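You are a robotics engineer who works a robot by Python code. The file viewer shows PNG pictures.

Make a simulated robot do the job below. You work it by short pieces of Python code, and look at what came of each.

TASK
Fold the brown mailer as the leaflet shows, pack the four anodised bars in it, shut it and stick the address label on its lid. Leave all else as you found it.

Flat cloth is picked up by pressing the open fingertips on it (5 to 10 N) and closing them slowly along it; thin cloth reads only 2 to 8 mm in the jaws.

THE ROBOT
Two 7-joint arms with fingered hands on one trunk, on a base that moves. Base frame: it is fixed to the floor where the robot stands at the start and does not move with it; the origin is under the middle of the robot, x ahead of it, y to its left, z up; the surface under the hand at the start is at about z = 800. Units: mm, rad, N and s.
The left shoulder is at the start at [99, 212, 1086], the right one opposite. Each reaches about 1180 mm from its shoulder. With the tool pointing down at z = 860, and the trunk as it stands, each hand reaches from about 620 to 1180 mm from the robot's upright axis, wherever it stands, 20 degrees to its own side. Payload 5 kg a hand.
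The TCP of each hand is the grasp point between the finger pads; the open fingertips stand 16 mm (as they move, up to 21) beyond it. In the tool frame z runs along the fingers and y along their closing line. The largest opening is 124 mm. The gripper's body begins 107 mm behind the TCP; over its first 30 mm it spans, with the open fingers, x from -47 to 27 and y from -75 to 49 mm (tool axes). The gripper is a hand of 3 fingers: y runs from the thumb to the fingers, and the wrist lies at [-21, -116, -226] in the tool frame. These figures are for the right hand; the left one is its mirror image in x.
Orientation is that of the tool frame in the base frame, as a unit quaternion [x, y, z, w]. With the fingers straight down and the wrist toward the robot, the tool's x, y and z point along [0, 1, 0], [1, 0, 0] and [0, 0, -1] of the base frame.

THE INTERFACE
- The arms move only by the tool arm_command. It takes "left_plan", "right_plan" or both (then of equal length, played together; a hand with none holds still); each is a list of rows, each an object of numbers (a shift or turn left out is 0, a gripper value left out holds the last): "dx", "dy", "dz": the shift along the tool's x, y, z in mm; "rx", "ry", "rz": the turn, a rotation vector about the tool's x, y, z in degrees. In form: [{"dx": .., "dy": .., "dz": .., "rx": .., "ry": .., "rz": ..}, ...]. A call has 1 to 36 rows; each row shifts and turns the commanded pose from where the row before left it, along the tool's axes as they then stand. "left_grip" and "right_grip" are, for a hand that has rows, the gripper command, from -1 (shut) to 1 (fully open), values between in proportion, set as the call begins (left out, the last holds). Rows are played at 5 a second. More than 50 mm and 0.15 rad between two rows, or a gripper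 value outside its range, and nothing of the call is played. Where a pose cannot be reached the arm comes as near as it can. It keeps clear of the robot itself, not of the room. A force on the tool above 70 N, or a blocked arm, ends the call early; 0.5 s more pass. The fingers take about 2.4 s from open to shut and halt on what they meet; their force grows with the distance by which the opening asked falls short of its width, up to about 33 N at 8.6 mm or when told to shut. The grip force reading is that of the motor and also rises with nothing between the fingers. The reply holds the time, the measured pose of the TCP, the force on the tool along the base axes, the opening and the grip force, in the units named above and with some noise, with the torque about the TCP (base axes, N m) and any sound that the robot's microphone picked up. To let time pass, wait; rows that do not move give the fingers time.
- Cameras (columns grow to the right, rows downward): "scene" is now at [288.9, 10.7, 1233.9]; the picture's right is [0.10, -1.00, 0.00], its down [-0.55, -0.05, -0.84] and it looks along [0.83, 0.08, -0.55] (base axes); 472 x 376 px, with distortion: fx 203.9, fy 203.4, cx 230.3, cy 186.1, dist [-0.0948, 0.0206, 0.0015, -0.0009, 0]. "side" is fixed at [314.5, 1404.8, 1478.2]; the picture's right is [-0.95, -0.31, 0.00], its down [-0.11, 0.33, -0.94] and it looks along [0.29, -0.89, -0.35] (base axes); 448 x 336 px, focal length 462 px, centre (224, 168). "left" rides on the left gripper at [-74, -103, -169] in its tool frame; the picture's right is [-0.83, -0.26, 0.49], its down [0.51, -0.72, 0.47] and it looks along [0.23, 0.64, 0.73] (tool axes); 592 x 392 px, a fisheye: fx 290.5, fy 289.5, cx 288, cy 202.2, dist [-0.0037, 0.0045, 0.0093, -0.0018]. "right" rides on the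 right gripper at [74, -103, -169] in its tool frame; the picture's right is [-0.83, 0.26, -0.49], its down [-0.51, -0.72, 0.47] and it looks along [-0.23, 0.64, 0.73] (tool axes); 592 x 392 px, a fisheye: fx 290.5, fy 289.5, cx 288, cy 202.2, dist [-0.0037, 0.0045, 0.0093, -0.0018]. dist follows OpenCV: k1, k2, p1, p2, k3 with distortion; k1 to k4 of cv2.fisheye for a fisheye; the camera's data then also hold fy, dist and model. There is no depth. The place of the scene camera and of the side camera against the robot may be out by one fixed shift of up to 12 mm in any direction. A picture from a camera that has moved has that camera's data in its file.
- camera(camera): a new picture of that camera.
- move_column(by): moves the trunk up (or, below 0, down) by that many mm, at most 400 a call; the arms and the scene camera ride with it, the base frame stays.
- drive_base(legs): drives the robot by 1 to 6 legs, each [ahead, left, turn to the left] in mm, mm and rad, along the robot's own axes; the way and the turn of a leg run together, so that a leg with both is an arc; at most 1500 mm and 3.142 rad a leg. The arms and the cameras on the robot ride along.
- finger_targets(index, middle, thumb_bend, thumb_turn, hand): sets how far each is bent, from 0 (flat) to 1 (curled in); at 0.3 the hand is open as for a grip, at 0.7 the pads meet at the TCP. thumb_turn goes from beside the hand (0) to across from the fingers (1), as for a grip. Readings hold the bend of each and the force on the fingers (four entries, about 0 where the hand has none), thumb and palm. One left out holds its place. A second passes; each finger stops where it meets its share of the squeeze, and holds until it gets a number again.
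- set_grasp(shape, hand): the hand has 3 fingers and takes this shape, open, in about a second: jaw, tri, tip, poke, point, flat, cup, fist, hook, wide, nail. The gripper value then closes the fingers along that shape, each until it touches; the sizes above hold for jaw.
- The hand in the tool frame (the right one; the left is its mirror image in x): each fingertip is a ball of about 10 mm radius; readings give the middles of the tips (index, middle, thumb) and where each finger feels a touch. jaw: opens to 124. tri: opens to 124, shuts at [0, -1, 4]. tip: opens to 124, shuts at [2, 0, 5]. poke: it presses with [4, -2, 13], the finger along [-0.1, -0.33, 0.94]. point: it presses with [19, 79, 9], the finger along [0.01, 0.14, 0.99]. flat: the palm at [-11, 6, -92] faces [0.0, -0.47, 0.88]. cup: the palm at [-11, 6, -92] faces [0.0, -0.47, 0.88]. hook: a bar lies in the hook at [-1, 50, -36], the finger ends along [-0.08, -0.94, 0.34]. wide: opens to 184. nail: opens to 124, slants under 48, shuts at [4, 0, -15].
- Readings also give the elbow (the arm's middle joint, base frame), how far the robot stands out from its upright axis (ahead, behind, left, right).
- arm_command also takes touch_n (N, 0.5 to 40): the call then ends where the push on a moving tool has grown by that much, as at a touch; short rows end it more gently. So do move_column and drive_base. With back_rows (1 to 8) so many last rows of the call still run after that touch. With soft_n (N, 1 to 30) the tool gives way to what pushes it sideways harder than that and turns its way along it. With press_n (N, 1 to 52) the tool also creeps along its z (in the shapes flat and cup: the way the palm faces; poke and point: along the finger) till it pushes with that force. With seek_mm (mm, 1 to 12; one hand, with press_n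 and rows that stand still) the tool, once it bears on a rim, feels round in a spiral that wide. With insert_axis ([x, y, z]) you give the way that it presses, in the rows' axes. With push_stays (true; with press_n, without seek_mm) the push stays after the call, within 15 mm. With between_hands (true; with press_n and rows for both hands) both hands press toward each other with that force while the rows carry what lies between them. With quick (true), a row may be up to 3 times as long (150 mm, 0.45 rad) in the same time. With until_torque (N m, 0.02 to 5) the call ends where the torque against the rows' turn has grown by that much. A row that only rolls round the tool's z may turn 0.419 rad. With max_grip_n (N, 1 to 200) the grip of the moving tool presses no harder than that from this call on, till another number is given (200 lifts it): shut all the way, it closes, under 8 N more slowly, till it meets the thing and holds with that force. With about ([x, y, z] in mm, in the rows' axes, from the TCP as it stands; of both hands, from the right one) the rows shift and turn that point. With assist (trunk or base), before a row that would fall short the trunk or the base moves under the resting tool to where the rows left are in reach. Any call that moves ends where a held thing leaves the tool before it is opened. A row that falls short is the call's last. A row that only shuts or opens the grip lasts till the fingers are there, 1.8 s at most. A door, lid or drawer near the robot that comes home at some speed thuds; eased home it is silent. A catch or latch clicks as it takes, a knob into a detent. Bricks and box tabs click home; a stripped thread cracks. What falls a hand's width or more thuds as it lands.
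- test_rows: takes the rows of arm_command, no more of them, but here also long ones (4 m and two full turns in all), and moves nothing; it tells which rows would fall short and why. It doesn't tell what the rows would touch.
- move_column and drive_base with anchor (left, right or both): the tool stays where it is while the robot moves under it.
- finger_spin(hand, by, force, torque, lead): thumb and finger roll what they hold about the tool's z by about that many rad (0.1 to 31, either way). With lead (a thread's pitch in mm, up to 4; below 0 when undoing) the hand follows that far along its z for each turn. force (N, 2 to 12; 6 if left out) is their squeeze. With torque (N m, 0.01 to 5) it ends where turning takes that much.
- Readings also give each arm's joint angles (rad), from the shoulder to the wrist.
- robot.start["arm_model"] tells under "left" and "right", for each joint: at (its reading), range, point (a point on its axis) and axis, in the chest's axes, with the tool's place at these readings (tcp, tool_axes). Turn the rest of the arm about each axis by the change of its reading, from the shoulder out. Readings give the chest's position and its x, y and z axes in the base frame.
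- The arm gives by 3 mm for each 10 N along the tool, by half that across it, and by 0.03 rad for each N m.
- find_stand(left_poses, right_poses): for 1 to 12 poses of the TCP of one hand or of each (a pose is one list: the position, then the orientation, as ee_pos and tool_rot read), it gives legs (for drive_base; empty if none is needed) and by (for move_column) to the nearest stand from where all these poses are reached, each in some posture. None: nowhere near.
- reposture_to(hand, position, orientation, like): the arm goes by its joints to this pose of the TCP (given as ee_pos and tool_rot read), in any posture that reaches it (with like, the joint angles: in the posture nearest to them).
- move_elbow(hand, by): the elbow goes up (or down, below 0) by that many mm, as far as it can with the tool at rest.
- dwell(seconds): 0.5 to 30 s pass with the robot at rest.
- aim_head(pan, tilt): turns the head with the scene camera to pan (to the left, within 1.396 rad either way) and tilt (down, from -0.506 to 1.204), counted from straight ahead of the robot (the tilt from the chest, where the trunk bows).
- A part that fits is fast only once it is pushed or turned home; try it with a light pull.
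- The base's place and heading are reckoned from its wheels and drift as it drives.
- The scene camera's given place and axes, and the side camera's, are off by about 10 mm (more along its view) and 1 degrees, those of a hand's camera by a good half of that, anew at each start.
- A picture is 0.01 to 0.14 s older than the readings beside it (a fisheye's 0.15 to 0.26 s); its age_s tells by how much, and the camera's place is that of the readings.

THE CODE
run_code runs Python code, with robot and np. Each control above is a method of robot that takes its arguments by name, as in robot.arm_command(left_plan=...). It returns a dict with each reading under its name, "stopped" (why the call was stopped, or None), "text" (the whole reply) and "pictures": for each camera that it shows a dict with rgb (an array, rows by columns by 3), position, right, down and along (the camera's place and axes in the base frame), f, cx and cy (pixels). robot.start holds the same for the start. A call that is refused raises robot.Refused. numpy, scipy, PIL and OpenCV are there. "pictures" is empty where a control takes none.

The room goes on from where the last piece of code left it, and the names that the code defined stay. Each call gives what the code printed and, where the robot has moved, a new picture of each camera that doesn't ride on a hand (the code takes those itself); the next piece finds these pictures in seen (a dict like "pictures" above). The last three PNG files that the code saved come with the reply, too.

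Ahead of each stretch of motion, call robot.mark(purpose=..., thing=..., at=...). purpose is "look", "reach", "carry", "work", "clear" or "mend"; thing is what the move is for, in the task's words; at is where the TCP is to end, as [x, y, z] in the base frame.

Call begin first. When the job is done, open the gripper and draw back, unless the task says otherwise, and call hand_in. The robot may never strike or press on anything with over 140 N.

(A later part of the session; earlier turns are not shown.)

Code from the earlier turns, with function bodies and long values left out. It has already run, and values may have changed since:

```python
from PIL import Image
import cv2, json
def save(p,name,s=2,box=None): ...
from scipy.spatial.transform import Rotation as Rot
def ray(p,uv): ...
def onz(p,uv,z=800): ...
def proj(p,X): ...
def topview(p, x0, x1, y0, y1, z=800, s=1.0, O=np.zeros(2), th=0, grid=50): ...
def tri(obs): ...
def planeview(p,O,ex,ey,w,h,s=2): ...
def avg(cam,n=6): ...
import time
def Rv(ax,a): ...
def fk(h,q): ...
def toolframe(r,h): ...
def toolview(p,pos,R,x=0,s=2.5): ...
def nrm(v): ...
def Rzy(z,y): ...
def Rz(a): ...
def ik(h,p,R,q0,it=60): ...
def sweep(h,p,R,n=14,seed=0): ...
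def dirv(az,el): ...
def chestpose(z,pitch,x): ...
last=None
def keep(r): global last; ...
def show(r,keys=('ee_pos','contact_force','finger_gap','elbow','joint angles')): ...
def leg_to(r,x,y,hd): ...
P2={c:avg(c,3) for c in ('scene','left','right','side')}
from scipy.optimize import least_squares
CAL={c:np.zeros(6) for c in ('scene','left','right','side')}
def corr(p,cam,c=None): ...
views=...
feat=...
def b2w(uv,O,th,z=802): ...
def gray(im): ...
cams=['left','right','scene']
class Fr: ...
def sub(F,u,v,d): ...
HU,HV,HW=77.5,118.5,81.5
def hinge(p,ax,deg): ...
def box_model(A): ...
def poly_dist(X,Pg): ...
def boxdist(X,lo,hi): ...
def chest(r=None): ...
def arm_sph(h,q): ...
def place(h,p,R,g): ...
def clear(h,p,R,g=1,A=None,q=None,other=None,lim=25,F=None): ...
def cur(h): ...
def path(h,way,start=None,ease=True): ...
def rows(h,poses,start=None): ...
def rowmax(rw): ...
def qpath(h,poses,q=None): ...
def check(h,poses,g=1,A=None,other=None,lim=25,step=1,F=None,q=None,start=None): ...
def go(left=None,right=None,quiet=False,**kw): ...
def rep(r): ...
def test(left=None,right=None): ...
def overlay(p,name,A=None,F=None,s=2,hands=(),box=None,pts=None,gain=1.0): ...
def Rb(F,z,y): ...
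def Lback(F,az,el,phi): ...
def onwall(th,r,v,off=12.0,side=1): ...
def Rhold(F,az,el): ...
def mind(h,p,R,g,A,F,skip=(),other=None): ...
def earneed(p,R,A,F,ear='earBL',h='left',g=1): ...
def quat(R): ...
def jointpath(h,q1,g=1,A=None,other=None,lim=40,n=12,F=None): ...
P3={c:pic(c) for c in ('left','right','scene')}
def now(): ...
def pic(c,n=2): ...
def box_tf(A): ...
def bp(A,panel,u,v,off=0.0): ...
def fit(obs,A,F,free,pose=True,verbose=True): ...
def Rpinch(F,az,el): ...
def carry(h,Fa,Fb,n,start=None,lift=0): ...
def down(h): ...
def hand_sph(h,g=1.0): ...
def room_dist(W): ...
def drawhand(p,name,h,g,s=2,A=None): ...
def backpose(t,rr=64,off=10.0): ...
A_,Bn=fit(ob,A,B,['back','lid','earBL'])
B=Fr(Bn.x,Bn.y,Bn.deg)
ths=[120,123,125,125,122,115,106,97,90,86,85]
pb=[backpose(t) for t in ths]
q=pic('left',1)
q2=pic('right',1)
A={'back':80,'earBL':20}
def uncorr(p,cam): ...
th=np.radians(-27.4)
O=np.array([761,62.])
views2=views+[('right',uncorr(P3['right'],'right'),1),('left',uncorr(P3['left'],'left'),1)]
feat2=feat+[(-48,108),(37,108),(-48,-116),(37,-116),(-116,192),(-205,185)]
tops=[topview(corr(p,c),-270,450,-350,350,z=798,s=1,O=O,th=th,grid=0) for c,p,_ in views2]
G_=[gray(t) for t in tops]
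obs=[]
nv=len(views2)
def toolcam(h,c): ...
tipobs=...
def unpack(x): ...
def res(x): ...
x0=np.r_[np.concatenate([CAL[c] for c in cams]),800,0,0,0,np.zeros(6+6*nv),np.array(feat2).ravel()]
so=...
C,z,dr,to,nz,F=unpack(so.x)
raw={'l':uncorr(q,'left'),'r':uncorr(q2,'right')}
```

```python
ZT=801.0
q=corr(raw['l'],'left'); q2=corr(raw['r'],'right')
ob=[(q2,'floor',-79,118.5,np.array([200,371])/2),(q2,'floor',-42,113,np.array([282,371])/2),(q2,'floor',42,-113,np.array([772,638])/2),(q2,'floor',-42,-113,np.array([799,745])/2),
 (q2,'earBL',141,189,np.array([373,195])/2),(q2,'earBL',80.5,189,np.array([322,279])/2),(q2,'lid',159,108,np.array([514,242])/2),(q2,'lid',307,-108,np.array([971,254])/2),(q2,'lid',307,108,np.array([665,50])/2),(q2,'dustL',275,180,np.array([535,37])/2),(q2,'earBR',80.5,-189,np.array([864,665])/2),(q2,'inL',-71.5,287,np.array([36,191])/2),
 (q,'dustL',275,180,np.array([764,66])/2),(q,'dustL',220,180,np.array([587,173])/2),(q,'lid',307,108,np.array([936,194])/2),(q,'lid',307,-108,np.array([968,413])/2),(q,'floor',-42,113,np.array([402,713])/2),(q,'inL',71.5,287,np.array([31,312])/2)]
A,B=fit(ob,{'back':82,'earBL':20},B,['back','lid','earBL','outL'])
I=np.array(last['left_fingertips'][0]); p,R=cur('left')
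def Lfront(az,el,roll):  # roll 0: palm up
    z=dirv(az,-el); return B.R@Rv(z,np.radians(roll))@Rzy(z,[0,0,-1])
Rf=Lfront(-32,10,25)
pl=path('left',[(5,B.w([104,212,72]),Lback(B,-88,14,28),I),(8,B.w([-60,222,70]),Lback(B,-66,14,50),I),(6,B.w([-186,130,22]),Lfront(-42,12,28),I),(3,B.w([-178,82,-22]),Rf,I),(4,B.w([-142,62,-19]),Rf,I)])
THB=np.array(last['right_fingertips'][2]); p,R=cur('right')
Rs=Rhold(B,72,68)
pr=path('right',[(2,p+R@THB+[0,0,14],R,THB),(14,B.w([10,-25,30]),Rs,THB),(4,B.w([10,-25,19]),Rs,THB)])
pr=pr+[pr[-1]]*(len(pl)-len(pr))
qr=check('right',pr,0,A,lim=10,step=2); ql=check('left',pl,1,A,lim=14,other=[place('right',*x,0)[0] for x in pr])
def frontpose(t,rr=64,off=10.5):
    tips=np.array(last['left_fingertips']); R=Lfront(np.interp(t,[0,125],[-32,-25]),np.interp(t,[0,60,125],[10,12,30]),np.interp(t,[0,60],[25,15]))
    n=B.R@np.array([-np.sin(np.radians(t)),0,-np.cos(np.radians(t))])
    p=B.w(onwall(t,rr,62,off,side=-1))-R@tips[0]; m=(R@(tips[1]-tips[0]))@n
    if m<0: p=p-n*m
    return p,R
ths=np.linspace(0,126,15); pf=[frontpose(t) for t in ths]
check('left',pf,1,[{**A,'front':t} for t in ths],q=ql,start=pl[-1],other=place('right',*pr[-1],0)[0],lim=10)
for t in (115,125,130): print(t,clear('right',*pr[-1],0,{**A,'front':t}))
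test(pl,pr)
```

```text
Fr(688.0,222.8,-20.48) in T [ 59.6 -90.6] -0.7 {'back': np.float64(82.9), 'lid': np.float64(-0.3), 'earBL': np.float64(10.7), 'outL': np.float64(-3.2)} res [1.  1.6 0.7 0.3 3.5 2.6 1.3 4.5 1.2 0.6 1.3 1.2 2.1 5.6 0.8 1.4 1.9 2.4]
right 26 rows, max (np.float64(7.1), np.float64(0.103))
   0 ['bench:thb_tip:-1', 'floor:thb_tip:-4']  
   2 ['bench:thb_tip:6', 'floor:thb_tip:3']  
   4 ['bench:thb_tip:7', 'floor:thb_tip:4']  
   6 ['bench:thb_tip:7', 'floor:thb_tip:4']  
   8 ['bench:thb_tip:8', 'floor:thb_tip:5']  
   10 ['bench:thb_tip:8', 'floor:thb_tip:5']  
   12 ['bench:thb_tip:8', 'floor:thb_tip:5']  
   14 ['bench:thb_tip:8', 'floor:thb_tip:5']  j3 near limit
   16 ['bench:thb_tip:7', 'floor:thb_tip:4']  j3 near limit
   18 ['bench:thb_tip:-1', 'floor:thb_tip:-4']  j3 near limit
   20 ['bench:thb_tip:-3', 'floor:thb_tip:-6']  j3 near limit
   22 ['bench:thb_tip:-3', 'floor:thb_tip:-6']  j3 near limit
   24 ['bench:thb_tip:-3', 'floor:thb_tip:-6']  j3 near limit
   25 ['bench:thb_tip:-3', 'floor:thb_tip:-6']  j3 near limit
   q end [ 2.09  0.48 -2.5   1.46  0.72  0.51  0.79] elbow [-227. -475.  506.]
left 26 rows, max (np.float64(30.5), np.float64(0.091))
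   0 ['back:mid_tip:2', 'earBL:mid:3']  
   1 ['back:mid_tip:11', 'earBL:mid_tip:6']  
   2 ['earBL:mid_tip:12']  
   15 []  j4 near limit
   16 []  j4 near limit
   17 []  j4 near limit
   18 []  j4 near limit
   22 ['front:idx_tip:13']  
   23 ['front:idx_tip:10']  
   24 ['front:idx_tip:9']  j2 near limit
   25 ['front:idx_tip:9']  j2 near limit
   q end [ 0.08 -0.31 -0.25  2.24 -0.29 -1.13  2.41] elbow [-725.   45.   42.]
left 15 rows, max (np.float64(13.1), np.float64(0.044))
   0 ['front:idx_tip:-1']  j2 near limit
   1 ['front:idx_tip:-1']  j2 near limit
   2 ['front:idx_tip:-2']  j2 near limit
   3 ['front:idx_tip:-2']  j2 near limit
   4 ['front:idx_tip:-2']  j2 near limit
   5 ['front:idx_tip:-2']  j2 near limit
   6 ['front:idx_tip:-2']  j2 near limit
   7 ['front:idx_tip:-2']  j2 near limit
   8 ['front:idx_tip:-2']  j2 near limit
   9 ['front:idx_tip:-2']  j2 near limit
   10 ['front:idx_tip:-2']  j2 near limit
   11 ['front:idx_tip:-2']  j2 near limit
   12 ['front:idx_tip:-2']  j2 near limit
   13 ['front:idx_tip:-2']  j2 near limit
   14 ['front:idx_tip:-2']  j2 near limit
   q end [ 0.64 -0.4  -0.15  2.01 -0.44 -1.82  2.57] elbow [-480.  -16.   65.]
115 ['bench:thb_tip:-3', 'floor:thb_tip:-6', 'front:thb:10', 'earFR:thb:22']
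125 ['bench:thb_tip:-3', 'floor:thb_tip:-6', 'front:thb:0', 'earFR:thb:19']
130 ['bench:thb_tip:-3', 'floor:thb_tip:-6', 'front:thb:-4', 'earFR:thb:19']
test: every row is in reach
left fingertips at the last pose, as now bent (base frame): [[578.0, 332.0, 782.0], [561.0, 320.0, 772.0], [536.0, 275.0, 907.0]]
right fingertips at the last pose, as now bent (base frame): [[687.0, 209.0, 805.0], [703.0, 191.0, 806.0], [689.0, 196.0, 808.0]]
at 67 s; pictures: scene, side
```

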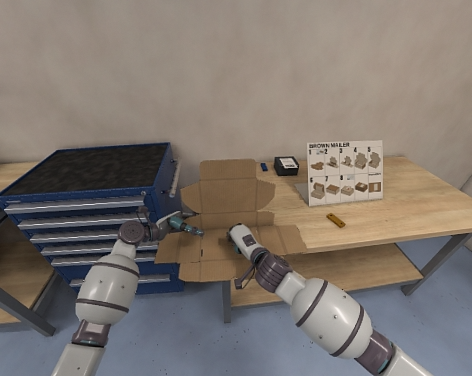

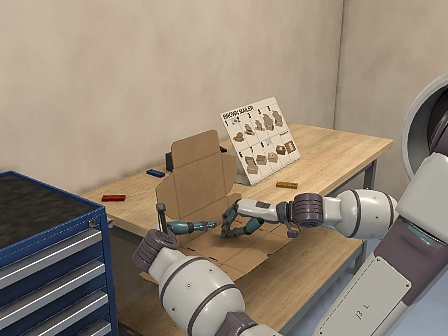

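```python
p,R=cur('right'); 
for az,el,u in ((82,72,14),(88,75,10)):
    Rs=Rhold(B,az,el)
    pr=path('right',[(2,p+R@THB+[0,0,12],R,THB),(7,B.w([2,-12,31]),Rhold(B,35,80),THB),(9,B.w([u,-25,30]),Rs,THB),(3,B.w([u,-25,22]),Rs,THB)])
    qr=check('right',pr,0,A,lim=2,step=3)
    print([np.round(x[0][4:],1).tolist() for x in qpath('right',pr)[::3]])
    for t in (125,130): print(t,clear('right',*pr[-1],0,{**A,'front':t},q=qr))
oth=place('right',*pr[-1],0)[0]
for az,el,roll in ((-50,10,50),(-60,10,45),(-50,15,70),(-40,12,75),(-60,5,60)):
    print('---',az,el,roll)
    Rf=Lfront(az,el,roll)
    pl=path('left',[(5,B.w([104,212,72]),Lback(B,-88,14,28),I),(8,B.w([-60,215,70]),Lback(B,-74,14,36),I),(6,B.w([-186,120,25]),Rf,I),(3,B.w([-178,80,-20]),Rf,I),(4,B.w([-140,62,-16]),Rf,I)])
    ql=check('left',pl,1,A,lim=8,other=oth,step=2); print(np.round(B.l(np.array(last['left_fingertips'])@Rf.T+pl[-1][0])).tolist())
```

```text
right 21 rows, max (np.float64(6.4), np.float64(0.123))
   0 ['bench:thb_tip:-2', 'floor:thb_tip:-5']  
   20 ['bench:thb_tip:1', 'floor:thb_tip:-2']  
   q end [ 1.38  0.61 -1.21  1.35  1.97 -0.92 -1.19] elbow [-317. -512.  262.]
[[-0.2, -0.6, 0.9], [-0.1, -0.6, 0.8], [0.4, -0.7, 0.6], [0.9, -0.7, 0.3], [1.5, -0.6, -0.5], [1.9, -0.8, -1.1], [2.0, -0.9, -1.2]]
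125 ['bench:thb_tip:1', 'floor:thb_tip:-2', 'front:thb:16']
130 ['bench:thb_tip:1', 'floor:thb_tip:-2', 'front:thb:11']
right 21 rows, max (np.float64(6.4), np.float64(0.138))
   0 ['bench:thb_tip:-2', 'floor:thb_tip:-5']  
   20 ['bench:thb_tip:1', 'floor:thb_tip:-2']  
   q end [ 1.42  0.58 -1.23  1.31  1.97 -1.02 -1.24] elbow [-303. -500.  271.]
[[-0.2, -0.6, 0.9], [-0.1, -0.6, 0.8], [0.4, -0.7, 0.6], [0.9, -0.7, 0.3], [1.6, -0.7, -0.6], [1.9, -0.9, -1.1], [2.0, -1.0, -1.2]]
125 ['bench:thb_tip:1', 'floor:thb_tip:-2', 'front:idx:15', 'dustR:wrist:22']
130 ['bench:thb_tip:1', 'floor:thb_tip:-2', 'front:idx:10', 'dustR:wrist:22']
--- -50 10 50
left 26 rows, max (np.float64(33.7), np.float64(0.104))
   0 ['back:mid_tip:2', 'earBL:mid:3']  
   16 []  j4 near limit
   24 ['front:idx:1', 'earFL:idx:6']  
   25 ['front:idx:-2', 'earFL:idx:3']  
   q end [-0.03 -0.28 -0.16  2.22 -0.02 -0.82  1.7 ] elbow [-774.   66.   52.]
[[-140.0, 62.0, -16.0], [-153.0, 54.0, -33.0], [-220.0, -22.0, 69.0]]
--- -60 10 45
left 26 rows, max (np.float64(32.5), np.float64(0.079))
   0 ['back:mid_tip:2', 'earBL:mid:3']  
   16 []  j4 near limit
   18 []  j4 near limit
   24 ['front:idx:-2', 'earFL:idx:-0']  
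   25 ['front:idx:-6', 'earFL:idx:-4']  
   q end [ 0.04 -0.11 -0.14  2.25  0.22 -0.99  1.71] elbow [-738.  143.   25.]
[[-140.0, 62.0, -16.0], [-155.0, 56.0, -32.0], [-225.0, -4.0, 78.0]]
--- -50 15 70
left 26 rows, max (np.float64(37.0), np.float64(0.096))
   0 ['back:mid_tip:2', 'earBL:mid:3']  
   24 ['front:idx:-5', 'earFL:idx:3']  
   25 ['front:idx:-8', 'earFL:idx:0']  
   q end [-0.09 -0.28 -0.18  2.16 -0.09 -0.55  1.43] elbow [-798.   69.   61.]
[[-140.0, 62.0, -16.0], [-149.0, 61.0, -37.0], [-240.0, -33.0, 24.0]]
--- -40 12 75
left 26 rows, max (np.float64(38.0), np.float64(0.139))
   0 ['back:mid_tip:2', 'earBL:mid:3']  
   18 []  j2 near limit
   20 []  j2 near limit
   22 []  j2 near limit
   24 ['front:idx:-1']  j2 near limit
   25 ['front:idx:-4']  j2 near limit
   q end [-0.13 -0.4  -0.18  2.07 -0.45 -0.32  1.67] elbow [-809.   14.   87.]
[[-140.0, 62.0, -16.0], [-147.0, 60.0, -37.0], [-227.0, -48.0, 13.0]]
--- -60 5 60
left 26 rows, max (np.float64(35.1), np.float64(0.064))
   0 ['back:mid_tip:2', 'earBL:mid:3']  
   24 ['front:idx:0', 'earFL:idx:2']  
   25 ['front:idx:-3', 'earFL:idx:-1']  
   q end [-0.05 -0.11 -0.12  2.17  0.38 -0.62  1.37] elbow [-779.  146.   39.]
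[[-140.0, 62.0, -16.0], [-151.0, 57.0, -35.0], [-249.0, -5.0, 49.0]]
at 67 s; pictures: none, as the robot has not moved
```

```python
Rs=Rhold(B,82,72); p,R=cur('right')
pr=path('right',[(2,p+R@THB+[0,0,12],R,THB),(7,B.w([2,-12,31]),Rhold(B,35,80),THB),(9,B.w([14,-25,30]),Rs,THB),(3,B.w([14,-25,22]),Rs,THB)])
Rf=Lfront(-58,5,50)
pl=path('left',[(6,B.w([104,212,72]),Lback(B,-88,14,28),I),(9,B.w([-60,212,70]),Lback(B,-76,12,34),I),(6,B.w([-184,125,25]),Rf,I),(3,B.w([-178,88,-21]),Rf,I),(4,B.w([-143,66,-21]),Rf,I)])
pr=pr+[pr[-1]]*(len(pl)-len(pr))
ql=check('left',pl,1,A,lim=10,other=[place('right',*x,0)[0] for x in pr],step=1); test(pl,pr)
robot.mark(purpose='reach',thing='brown mailer (front wall)',at=pl[-1][0].tolist())
r=go(pl,pr)
r=go(None,[cur('right')]*5,press_n=22,insert_axis=down('right'),push_stays=True)
q=pic('left',1); q2=pic('right',1)
overlay(q,'a.png',A,hands=['left']); overlay(q2,'b.png',A,hands=['left'])
```

```text
left 28 rows, max (np.float64(32.1), np.float64(0.086))
   0 ['back:mid_tip:2', 'earBL:palm:1']  
   1 ['back:mid_tip:5', 'earBL:mid_tip:3']  
   2 ['earBL:mid_tip:9']  
   26 ['front:idx:7', 'earFL:idx:8']  
   27 ['front:idx:4', 'earFL:idx:5']  
   q end [-0.03 -0.17 -0.1   2.21  0.32 -0.79  1.53] elbow [-773.  120.   40.]
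test: every row is in reach
left fingertips at the last pose, as now bent (base frame): [[578.0, 336.0, 780.0], [564.0, 334.0, 763.0], [467.0, 308.0, 866.0]]
right fingertips at the last pose, as now bent (base frame): [[688.0, 207.0, 807.0], [707.0, 192.0, 808.0], [693.0, 194.0, 811.0]]
t 73.5 stopped: None
  left tcp(B) [-193.4   36.3   19.3] tips [[-143, 68, -21], [-156, 61, -38], [-237, 1, 65]] F [-0.4  0.4  0.1] ff [0.2, 0.0, 0.0, 0.0, 0.0, 0.1] gap 118.3 q [0.05, 0.23, -0.35, 2.21, 0.03, -0.7, 2.17]
  right tcp(B) [ 12.7 -26.5  16.6] tips [[5, -17, 15], [28, -23, 14], [13, -27, 15]] F [-1.6 -2.2 11.6] ff [0.0, 0.0, 0.0, 0.1, 0.0, 0.0] gap 0.1 q [1.35, 0.6, -1.17, 1.34, 1.95, -0.95, -1.18]
  > left joints allow a turn about the tool's z of: [1.396, -1.92]
  > right joints allow a turn about the tool's z of: [0.524, -2.094]
t 74.8 stopped: None
  left tcp(B) [-194.6   35.9   19.6] tips [[-144, 67, -20], [-157, 60, -37], [-238, 1, 65]] F [ 0.2  0.3 -0.8] ff [0.2, 0.0, 0.0, 0.0, 0.0, 0.0] gap 118.3 q [0.05, 0.23, -0.35, 2.21, 0.03, -0.7, 2.17]
  right tcp(B) [ 12.7 -27.1  16.2] tips [[5, -17, 13], [28, -24, 14], [13, -28, 16]] F [-0.6 -3.3 21.7] ff [0.0, 0.0, 0.0, 0.1, 44.0, 0.0] gap 0.1 q [1.35, 0.6, -1.16, 1.34, 1.95, -0.95, -1.19]
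  > left_mean force: [-0.12, -0.13, -0.05]
  > right_mean force: [-2.91, -2.72, 19.86]
  > right_still pressing with: 22
  > right_touch: [-, -, [1.4, -0.5, 7.2]]
  > right joints allow a turn about the tool's z of: [0.524, -2.094]
at 75 s; pictures: scene, side, a.png, b.png
```

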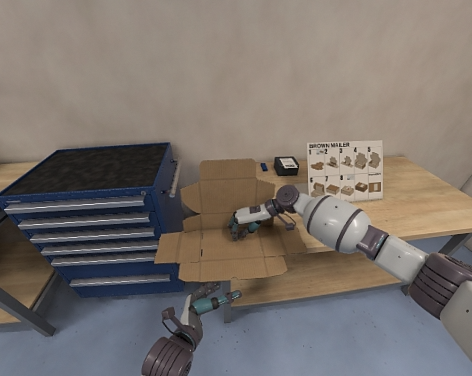

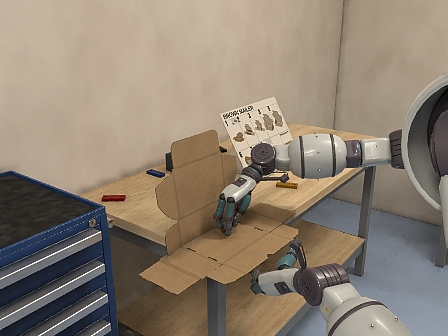

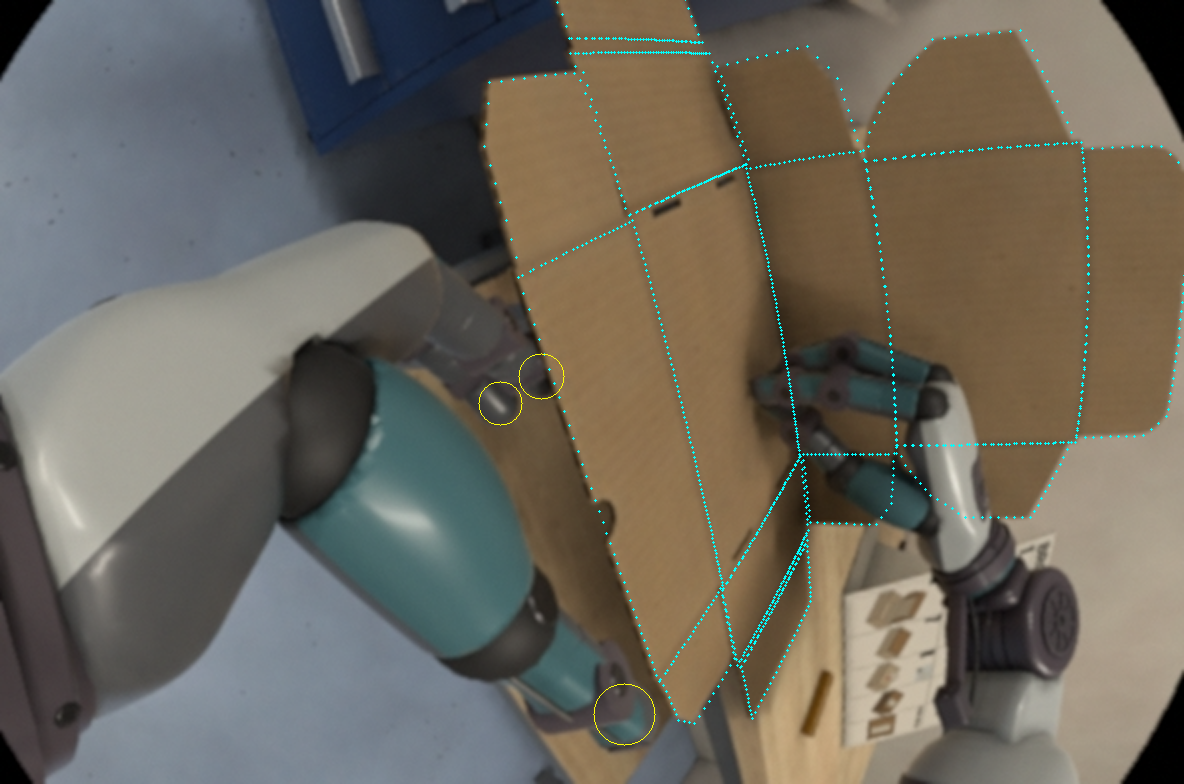

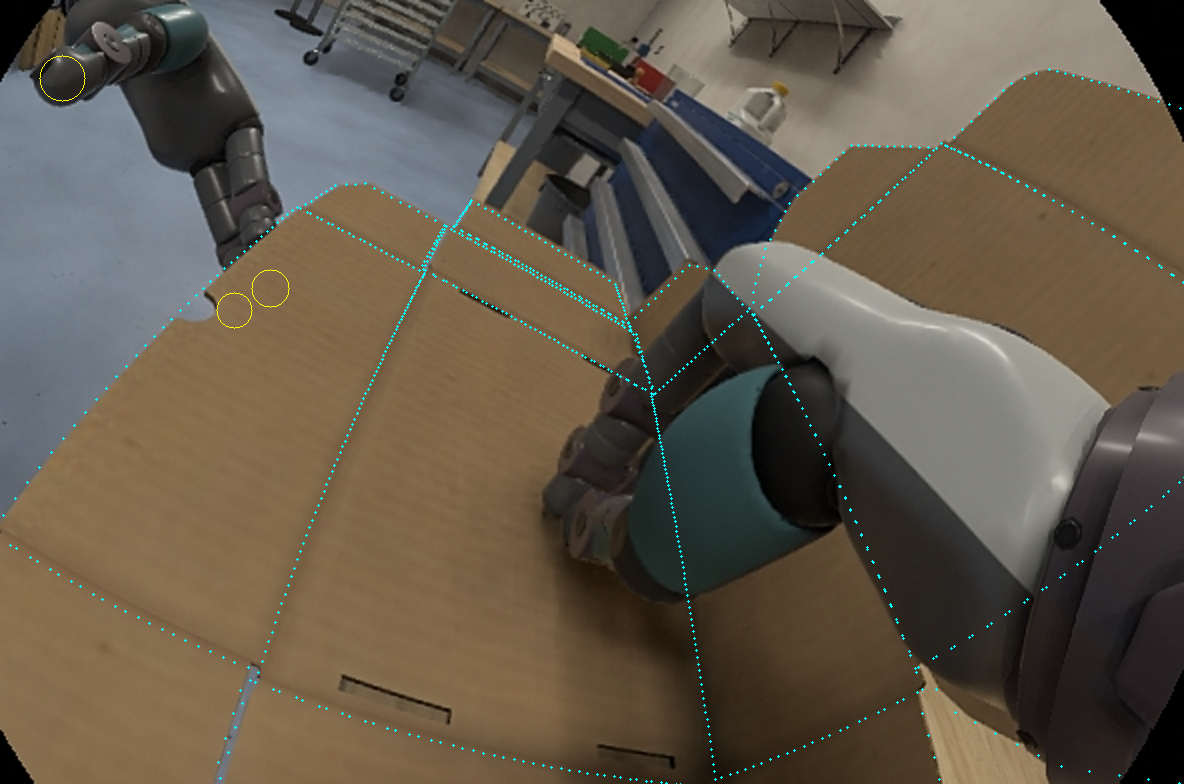

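```python
def frontpose(t,rr=63,off=10.0):
    tips=np.array(last['left_fingertips']); R=Lfront(np.interp(t,[0,125],[-58,-52]),np.interp(t,[0,60,125],[5,8,22]),np.interp(t,[0,90],[50,40]))
    n=B.R@np.array([-np.sin(np.radians(t)),0,-np.cos(np.radians(t))])
    p=B.w(onwall(t,rr,66,off,side=-1))-R@tips[0]; m=(R@(tips[1]-tips[0]))@n
    if m<0: p=p-n*m
    return p,R
ths=[-2,5,14,24,35,46,57,68,79,90,100,109,116,122,125,126]; pf=[frontpose(t) for t in ths]
check('left',pf,1,[{**A,'front':t} for t in ths],other=place('right',*cur('right'),0)[0],lim=6,step=2)
robot.mark(purpose='work',thing='brown mailer (fold the front wall up)',at=pf[-1][0].tolist())
r=go(pf,None)
A['front']=124
q=pic('left',1); q2=pic('right',1)
overlay(q,'a.png',A,hands=['left']); overlay(q2,'b.png',A,hands=['left'])
```

```text
left 16 rows, max (np.float64(14.9), np.float64(0.048))
   0 ['front:idx:-8', 'earFL:idx:-6']  
   2 ['front:idx:-2', 'earFL:idx:-1']  
   4 ['front:idx_tip:-2', 'earFL:idx:5']  
   6 ['front:idx_tip:-2']  
   8 ['front:idx_tip:-2']  
   10 ['front:idx_tip:-2']  
   12 ['front:idx_tip:-2']  
   14 ['front:idx_tip:-2']  
   15 ['front:idx_tip:-2']  
   q end [ 0.49  0.05 -0.35  2.19 -0.02 -1.5   2.23] elbow [-524.  195.    9.]
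t 78.5 stopped: None
  left tcp(B) [-79.9  22.2 107.4] tips [[-48, 65, 61], [-65, 58, 46], [-103, -24, 158]] F [-2.9 -2.3  2.1] ff [3.9, 0.1, 0.0, 0.0, 0.1, 0.0] gap 118.1 q [0.56, 0.21, -0.46, 2.19, 0.05, -1.51, 2.42]
  right tcp(B) [ 14.2 -26.4  15.3] tips [[6, -17, 12], [30, -23, 13], [15, -26, 15]] F [ 2.8  0.1 21.6] ff [0.0, 0.1, 0.0, 0.1, 42.4, 0.0] gap 0.1 q [1.35, 0.59, -1.16, 1.33, 1.95, -0.95, -1.2]
  > left_touch: [[-14.3, 81.0, 9.9], -, -]
  > right_still pressing with: 22
  > right_touch: [-, -, [0.7, 1.2, 6.6]]
  > left joints allow a turn about the tool's z of: [1.92, -1.222]
at 79 s; pictures: scene, side, a.png, b.png
```

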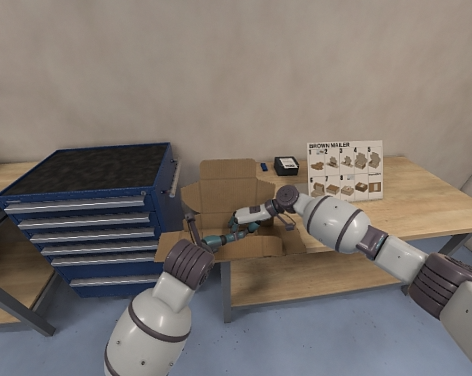

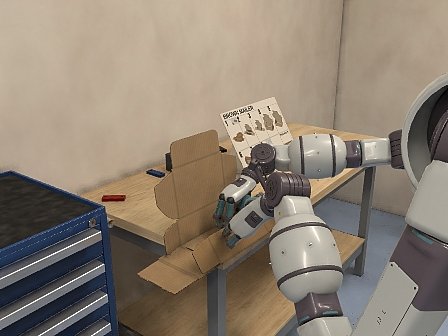

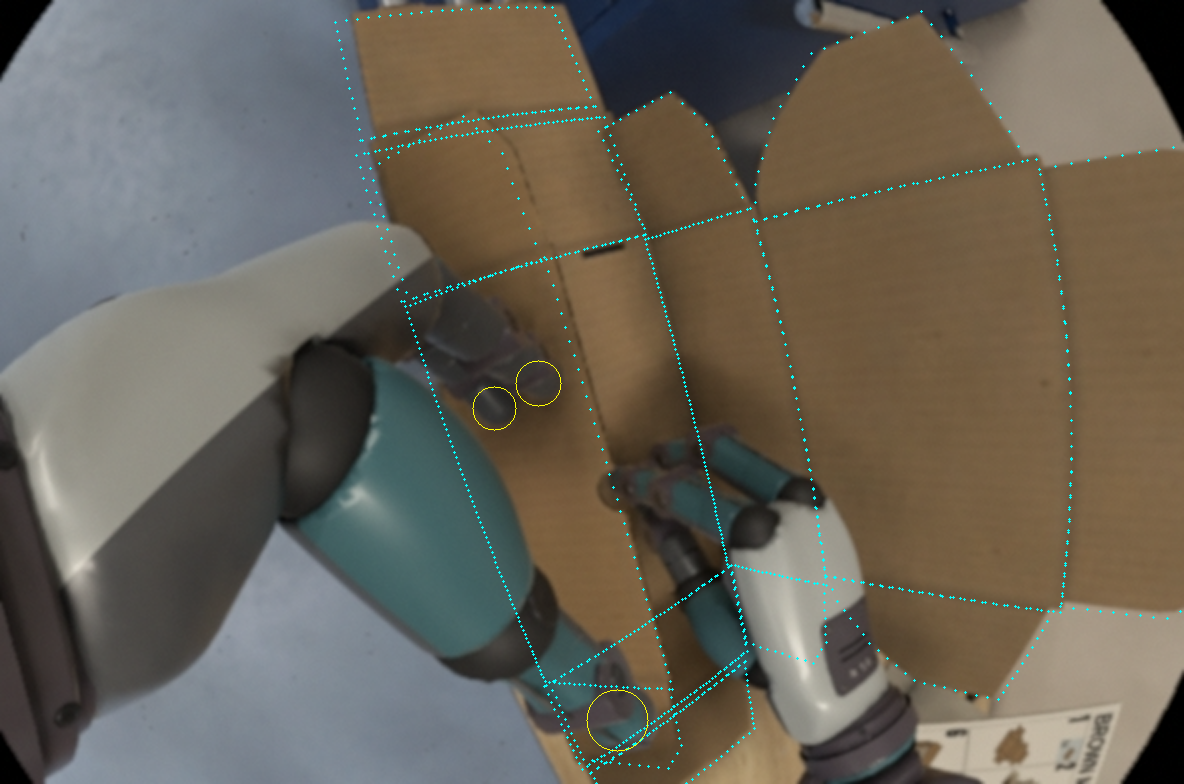

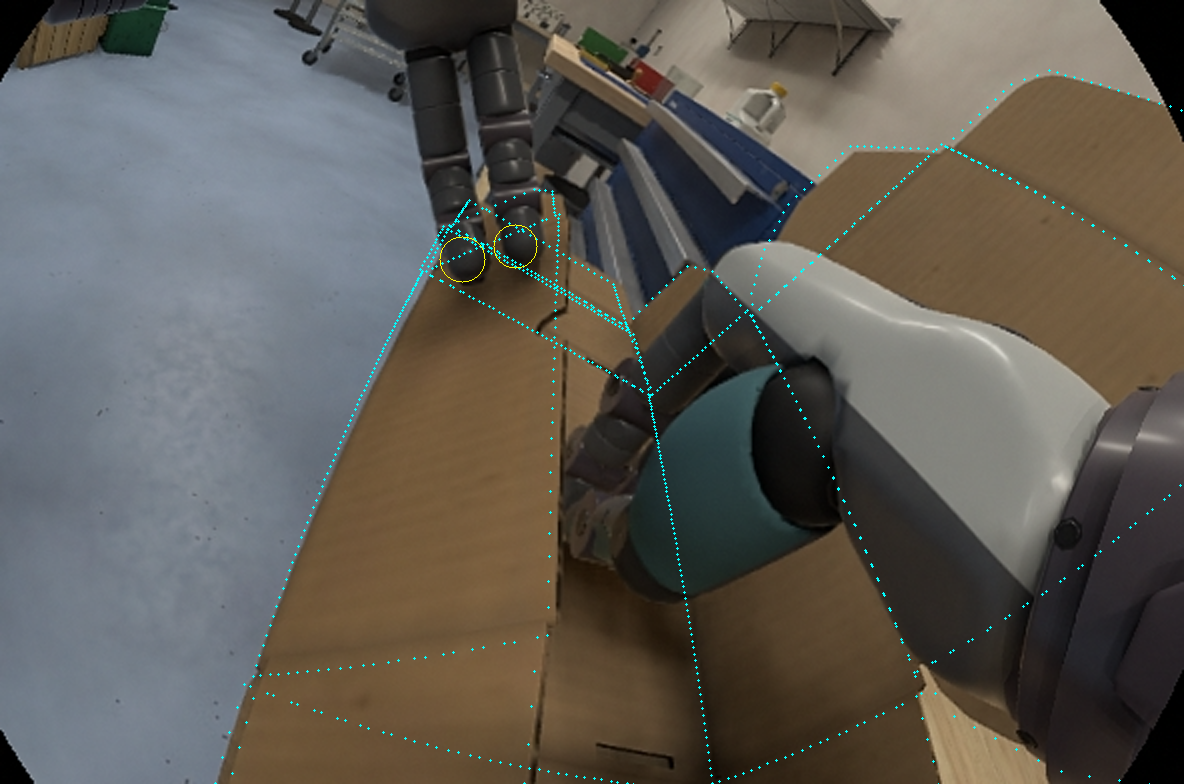

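```python
B=sub(B,1.5,0,-0.5); A['front']=88
def earpose(h,which,e,R,rr=56,z=55,off=10.0):
    # which: 'F' or 'B'; the fingertip nearest to the ear touches its outer face
    s=1 if h=='left' else -1; tips=np.array(last[h+'_fingertips']); n_='L' if s>0 else 'R'; sg=-1 if which=='F' else 1
    A2={**A,'ear'+which+n_:e}; M=box_tf(A2)['ear'+which+n_]; n=-B.R@M[:3,2]
    X=B.w(bp(A2,'ear'+which+n_,sg*(HU+z),s*(115.5+rr),-off)); p=X-R@tips[0]; m=(R@(tips[1]-tips[0]))@n
    if m<0: p=p-n*m
    return p,R
I=np.array(last['left_fingertips'][0])
def RF(e): return Lfront(np.interp(e,[0,40,120],[-55,-60,-88]),np.interp(e,[0,120],[14,14]),np.interp(e,[0,120],[40,40]))
p0,R0=earpose('left','F',-6,RF(0),off=12)
pl=path('left',[(4,B.w([-88,72,66]),Lfront(-53,16,40),I),(3,B.w([-106,105,62]),RF(0),I),(4,p0+R0@I,R0,I)])
es=[4,16,30,44,58,72,86,98,108,115,119,120]; pe=[earpose('left','F',e,RF(e)) for e in es]
oth=place('right',*cur('right'),0)[0]
ql=check('left',pl+pe,1,[{**A,'front':t} for t in [120,105,90]+[88]*(len(pl)-3)]+[{**A,'earFL':e} for e in es],other=oth,lim=6)
robot.mark(purpose='work',thing='brown mailer (fold the front left ear in)',at=pe[-1][0].tolist())
r=go(pl+pe,None)
A['earFL']=120
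q=pic('left',1); q2=pic('right',1)
overlay(q,'a.png',A,hands=['left']); overlay(q2,'b.png',A,hands=['left'])
```

```text
left 23 rows, max (np.float64(21.9), np.float64(0.086))
   0 ['front:idx_tip:-2']  
   1 ['front:idx_tip:-7']  
   2 ['front:idx_tip:-10']  
   3 ['front:idx_tip:-4']  
   4 ['front:idx_tip:2']  
   10 ['earFL:idx_tip:6']  
   11 ['earFL:idx_tip:-2']  
   12 ['earFL:idx_tip:-2']  
   13 ['earFL:idx_tip:-2']  
   14 ['earFL:idx_tip:-2']  
   15 ['earFL:idx_tip:-2']  
   16 ['earFL:idx_tip:-1']  
   17 ['earFL:idx_tip:-1']  
   18 ['earFL:mid_tip:-1']  
   19 ['earFL:mid_tip:-2']  
   20 ['earFL:mid_tip:-2']  
   21 ['earFL:mid_tip:-2']  
   22 ['earFL:mid_tip:-2']  
   q end [ 0.64  0.64 -0.38  2.01  1.03 -1.09  1.82] elbow [-450.  451.  110.]
t 84.2 stopped: None
  left tcp(B) [-73.6  94.5 102.7] tips [[-22, 105, 53], [-41, 107, 40], [-120, 77, 155]] F [0.8 1.9 0.5] ff [0.1, 1.2, 0.0, 0.0, 0.0, 0.0] gap 116.1 q [0.64, 0.64, -0.37, 2.01, 1.02, -1.09, 1.82]
  right tcp(B) [ 12.9 -26.2  15.3] tips [[5, -17, 12], [29, -23, 13], [13, -26, 15]] F [ 0.9 -1.3 22.4] ff [0.1, 0.1, 0.1, 0.0, 42.7, 0.0] gap 0.1 q [1.35, 0.6, -1.16, 1.34, 1.95, -0.95, -1.19]
  > left_touch: [-, [21.5, 73.0, 15.1], -]
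  > right_still pressing with: 22
  > right_touch: [-, -, [0.5, 1.2, 7.0]]
  > left joints allow a turn about the tool's z of: [0.873, -1.745]
at 85 s; pictures: scene, side, a.png, b.png
```

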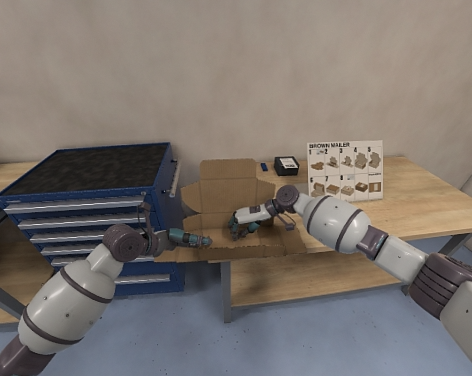

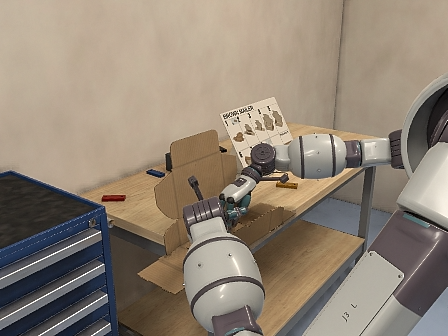

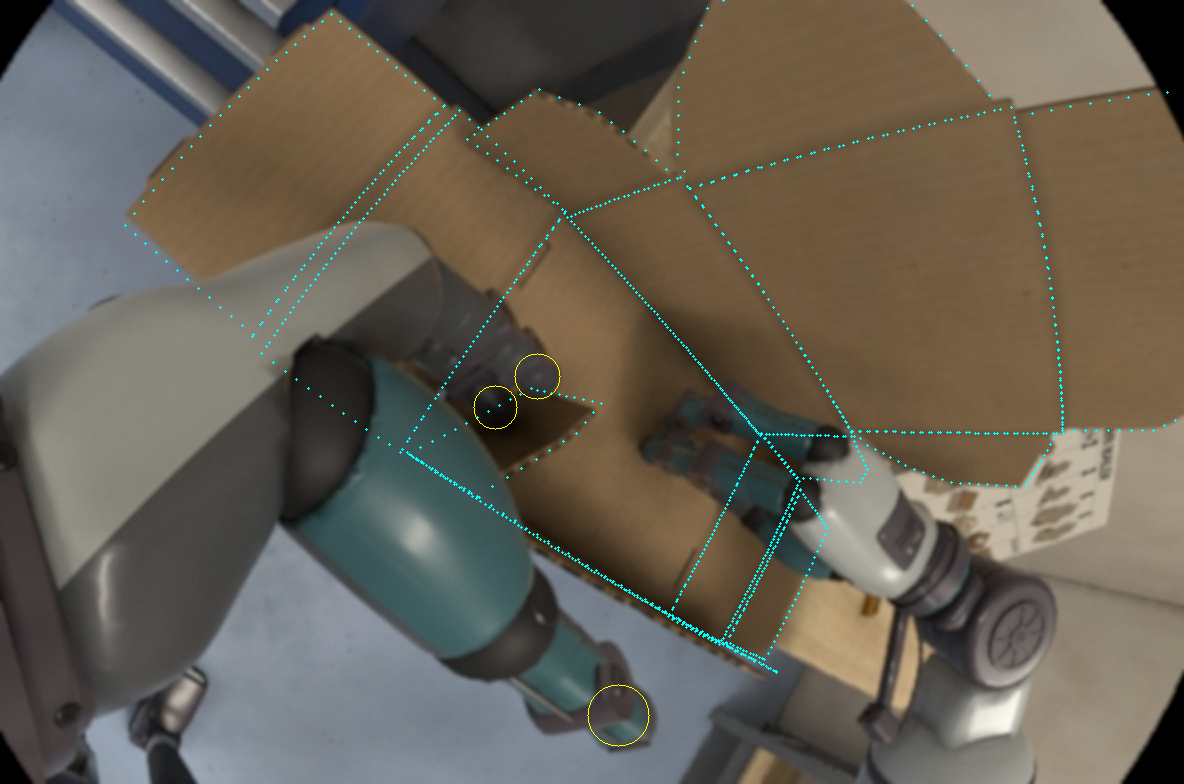

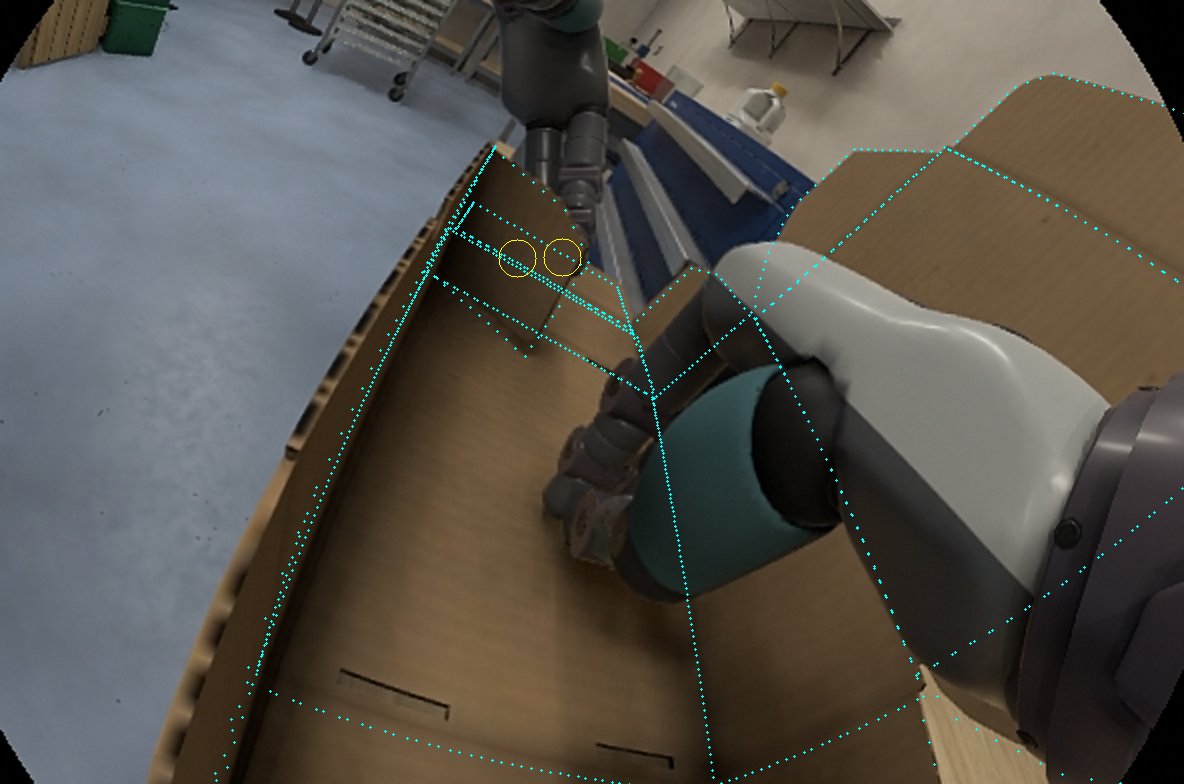

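```python
A['earFL']=84; A['front']=86
def RB(e): return Lback(B,np.interp(e,[0,50,120],[-94,-88,-72]),np.interp(e,[0,120],[12,14]),np.interp(e,[0,120],[34,44]))
p0,R0=earpose('left','B',2,RB(0),off=12)
pl=path('left',[(4,B.w([-14,150,56]),Lback(B,-88,14,48),I),(4,B.w([40,210,60]),Lback(B,-88,14,42),I),(4,B.w([108,206,60]),RB(0),I),(3,p0+R0@I,R0,I)])
es=[12,24,37,50,63,76,89,101,111,117,121,122]; pe=[earpose('left','B',e,RB(e)) for e in es]
ql=check('left',pl+pe,1,[A]*len(pl)+[{**A,'earBL':e} for e in es],other=oth,lim=8)
```

```text
left 27 rows, max (np.float64(22.4), np.float64(0.059))
   0 ['earFL:mid:-10']  
   1 ['earFL:idx_tip:-11']  
   2 ['earFL:idx_tip:2']  
   15 ['earBL:mid_tip:-1']  
   16 ['earBL:mid_tip:-1']  
   17 ['earBL:mid_tip:-1']  
   18 ['earBL:mid_tip:-1']  
   19 ['earBL:mid_tip:-1']  
   20 ['earBL:mid_tip:-1']  
   21 ['earBL:idx_tip:-2']  
   22 ['earFL:mid:7', 'earBL:idx_tip:-2']  
   23 ['earFL:mid:7', 'earBL:idx_tip:-2']  
   24 ['earFL:mid:5', 'earBL:idx_tip:-2']  
   25 ['earFL:mid:4', 'earBL:idx_tip:-2']  
   26 ['earFL:mid:4', 'earBL:idx_tip:-2']  
   q end [ 0.61  0.47 -0.36  2.01  0.61 -1.05  2.  ] elbow [-458.  381.   67.]
at 85 s; pictures: none, as the robot has not moved
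```

```python
robot.mark(purpose='work',thing='brown mailer (fold the rear left ear in)',at=pe[-1][0].tolist())
back=path('left',[(5,B.w([34,160,66]),RB(110),I)],start=pe[-1])
r=go(pl+pe+back,None)
A['earBL']=84
q=pic('left',1); q2=pic('right',1)
overlay(q,'a.png',A,hands=['left']); overlay(q2,'b.png',A,hands=['left'])
```

```text
t 92.2 stopped: None
  left tcp(B) [-19.9 137.2 104.3] tips [[36, 158, 63], [20, 157, 46], [-69, 110, 150]] F [ 0.2  0.1 -0.4] ff [0.1, 0.0, 0.0, 0.1, 0.1, 0.0] gap 116.0 q [0.57, 0.58, -0.27, 1.98, 0.81, -0.98, 1.86]
  right tcp(B) [ 12.8 -26.2  15.3] tips [[5, -17, 12], [28, -23, 13], [13, -26, 15]] F [ 0.7 -1.1 21.9] ff [0.1, 0.0, 0.0, 0.0, 0.0, 0.1] gap 0.1 q [1.35, 0.59, -1.16, 1.33, 1.95, -0.95, -1.2]
  > right_still pressing with: 22
  > left joints allow a turn about the tool's z of: [6.283, -1.745]
at 93 s; pictures: scene, side, a.png, b.png
```

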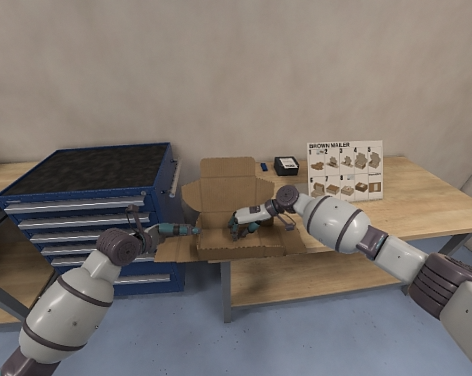

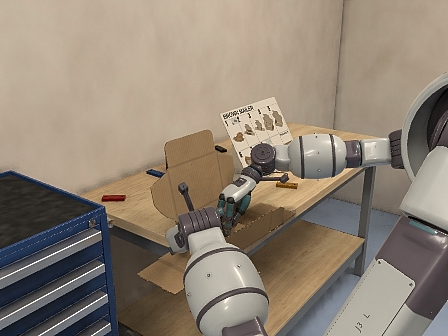

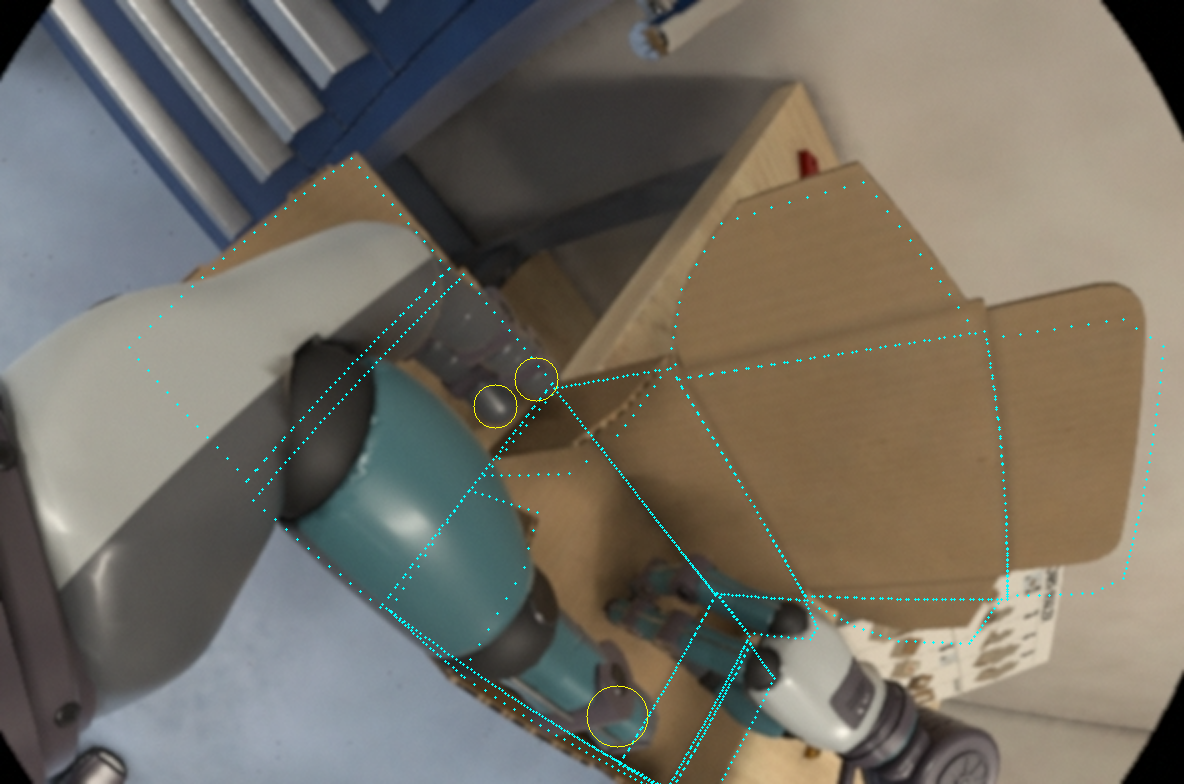

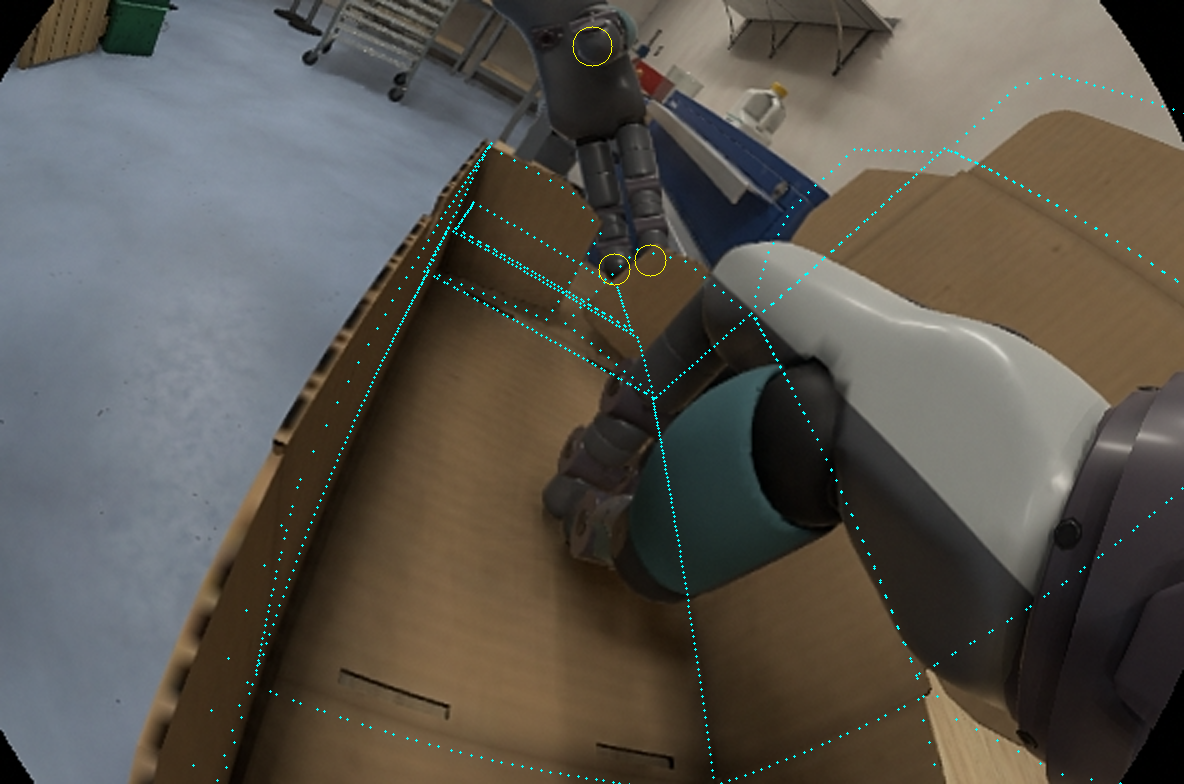

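```python
time.sleep(2)
q=pic('left',1); q2=pic('right',1)
ob=[(q2,'floor',-42,-113,np.array([395,692])/2),(q2,'floor',42,-113,np.array([636,755])/2),(q2,'front',-159,115.5,np.array([486,143])/2),(q2,'front',-159,-11,np.array([280,447])/2),(q2,'earFL',-80.5,189,np.array([556,314])/2),(q2,'earFL',-141,189,np.array([599,220])/2),(q2,'lid',307,108,np.array([963,173])/2),(q2,'dustL',275,180,np.array([867,170])/2),(q2,'earBR',80.5,-189,np.array([921,684])/2)][:-1]
ob+=[(q,'dustL',275,180,np.array([859,163])/2),(q,'dustL',220,180,np.array([738,203])/2),(q,'lid',307,108,np.array([983,299])/2),(q,'lid',307,-108,np.array([1000,574])/2),(q,'inL',71.5,287,np.array([356,152])/2),(q,'back',159,115.5,np.array([672,354])/2),(q,'earBL',80.5,189,np.array([496,455])/2),(q,'earBL',141,189,np.array([573,446])/2),(q,'floor',77.5,118.5,np.array([556,386])/2)]
A,B=fit(ob,A,B,['back','lid','earBL','earFL','front','outL'])
overlay(q,'a.png',A,hands=['left']); overlay(q2,'b.png',A,hands=['left'])
```

```text
Fr(693.4,224.3,-22.20) in T [ 64.2 -87.4] -2.5 {'back': np.float64(80.8), 'lid': np.float64(-2.8), 'earBL': np.float64(80.5), 'earFL': np.float64(89.4), 'front': np.float64(79.0), 'outL': np.float64(-5.7)} res [  4.4   3.9   2.7 135.6   2.3   2.6   1.6   1.    1.6   4.3   1.5   3.5
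   0.6   1.3   5.5   0.5   5.5]
at 96 s; pictures: a.png, b.png
```

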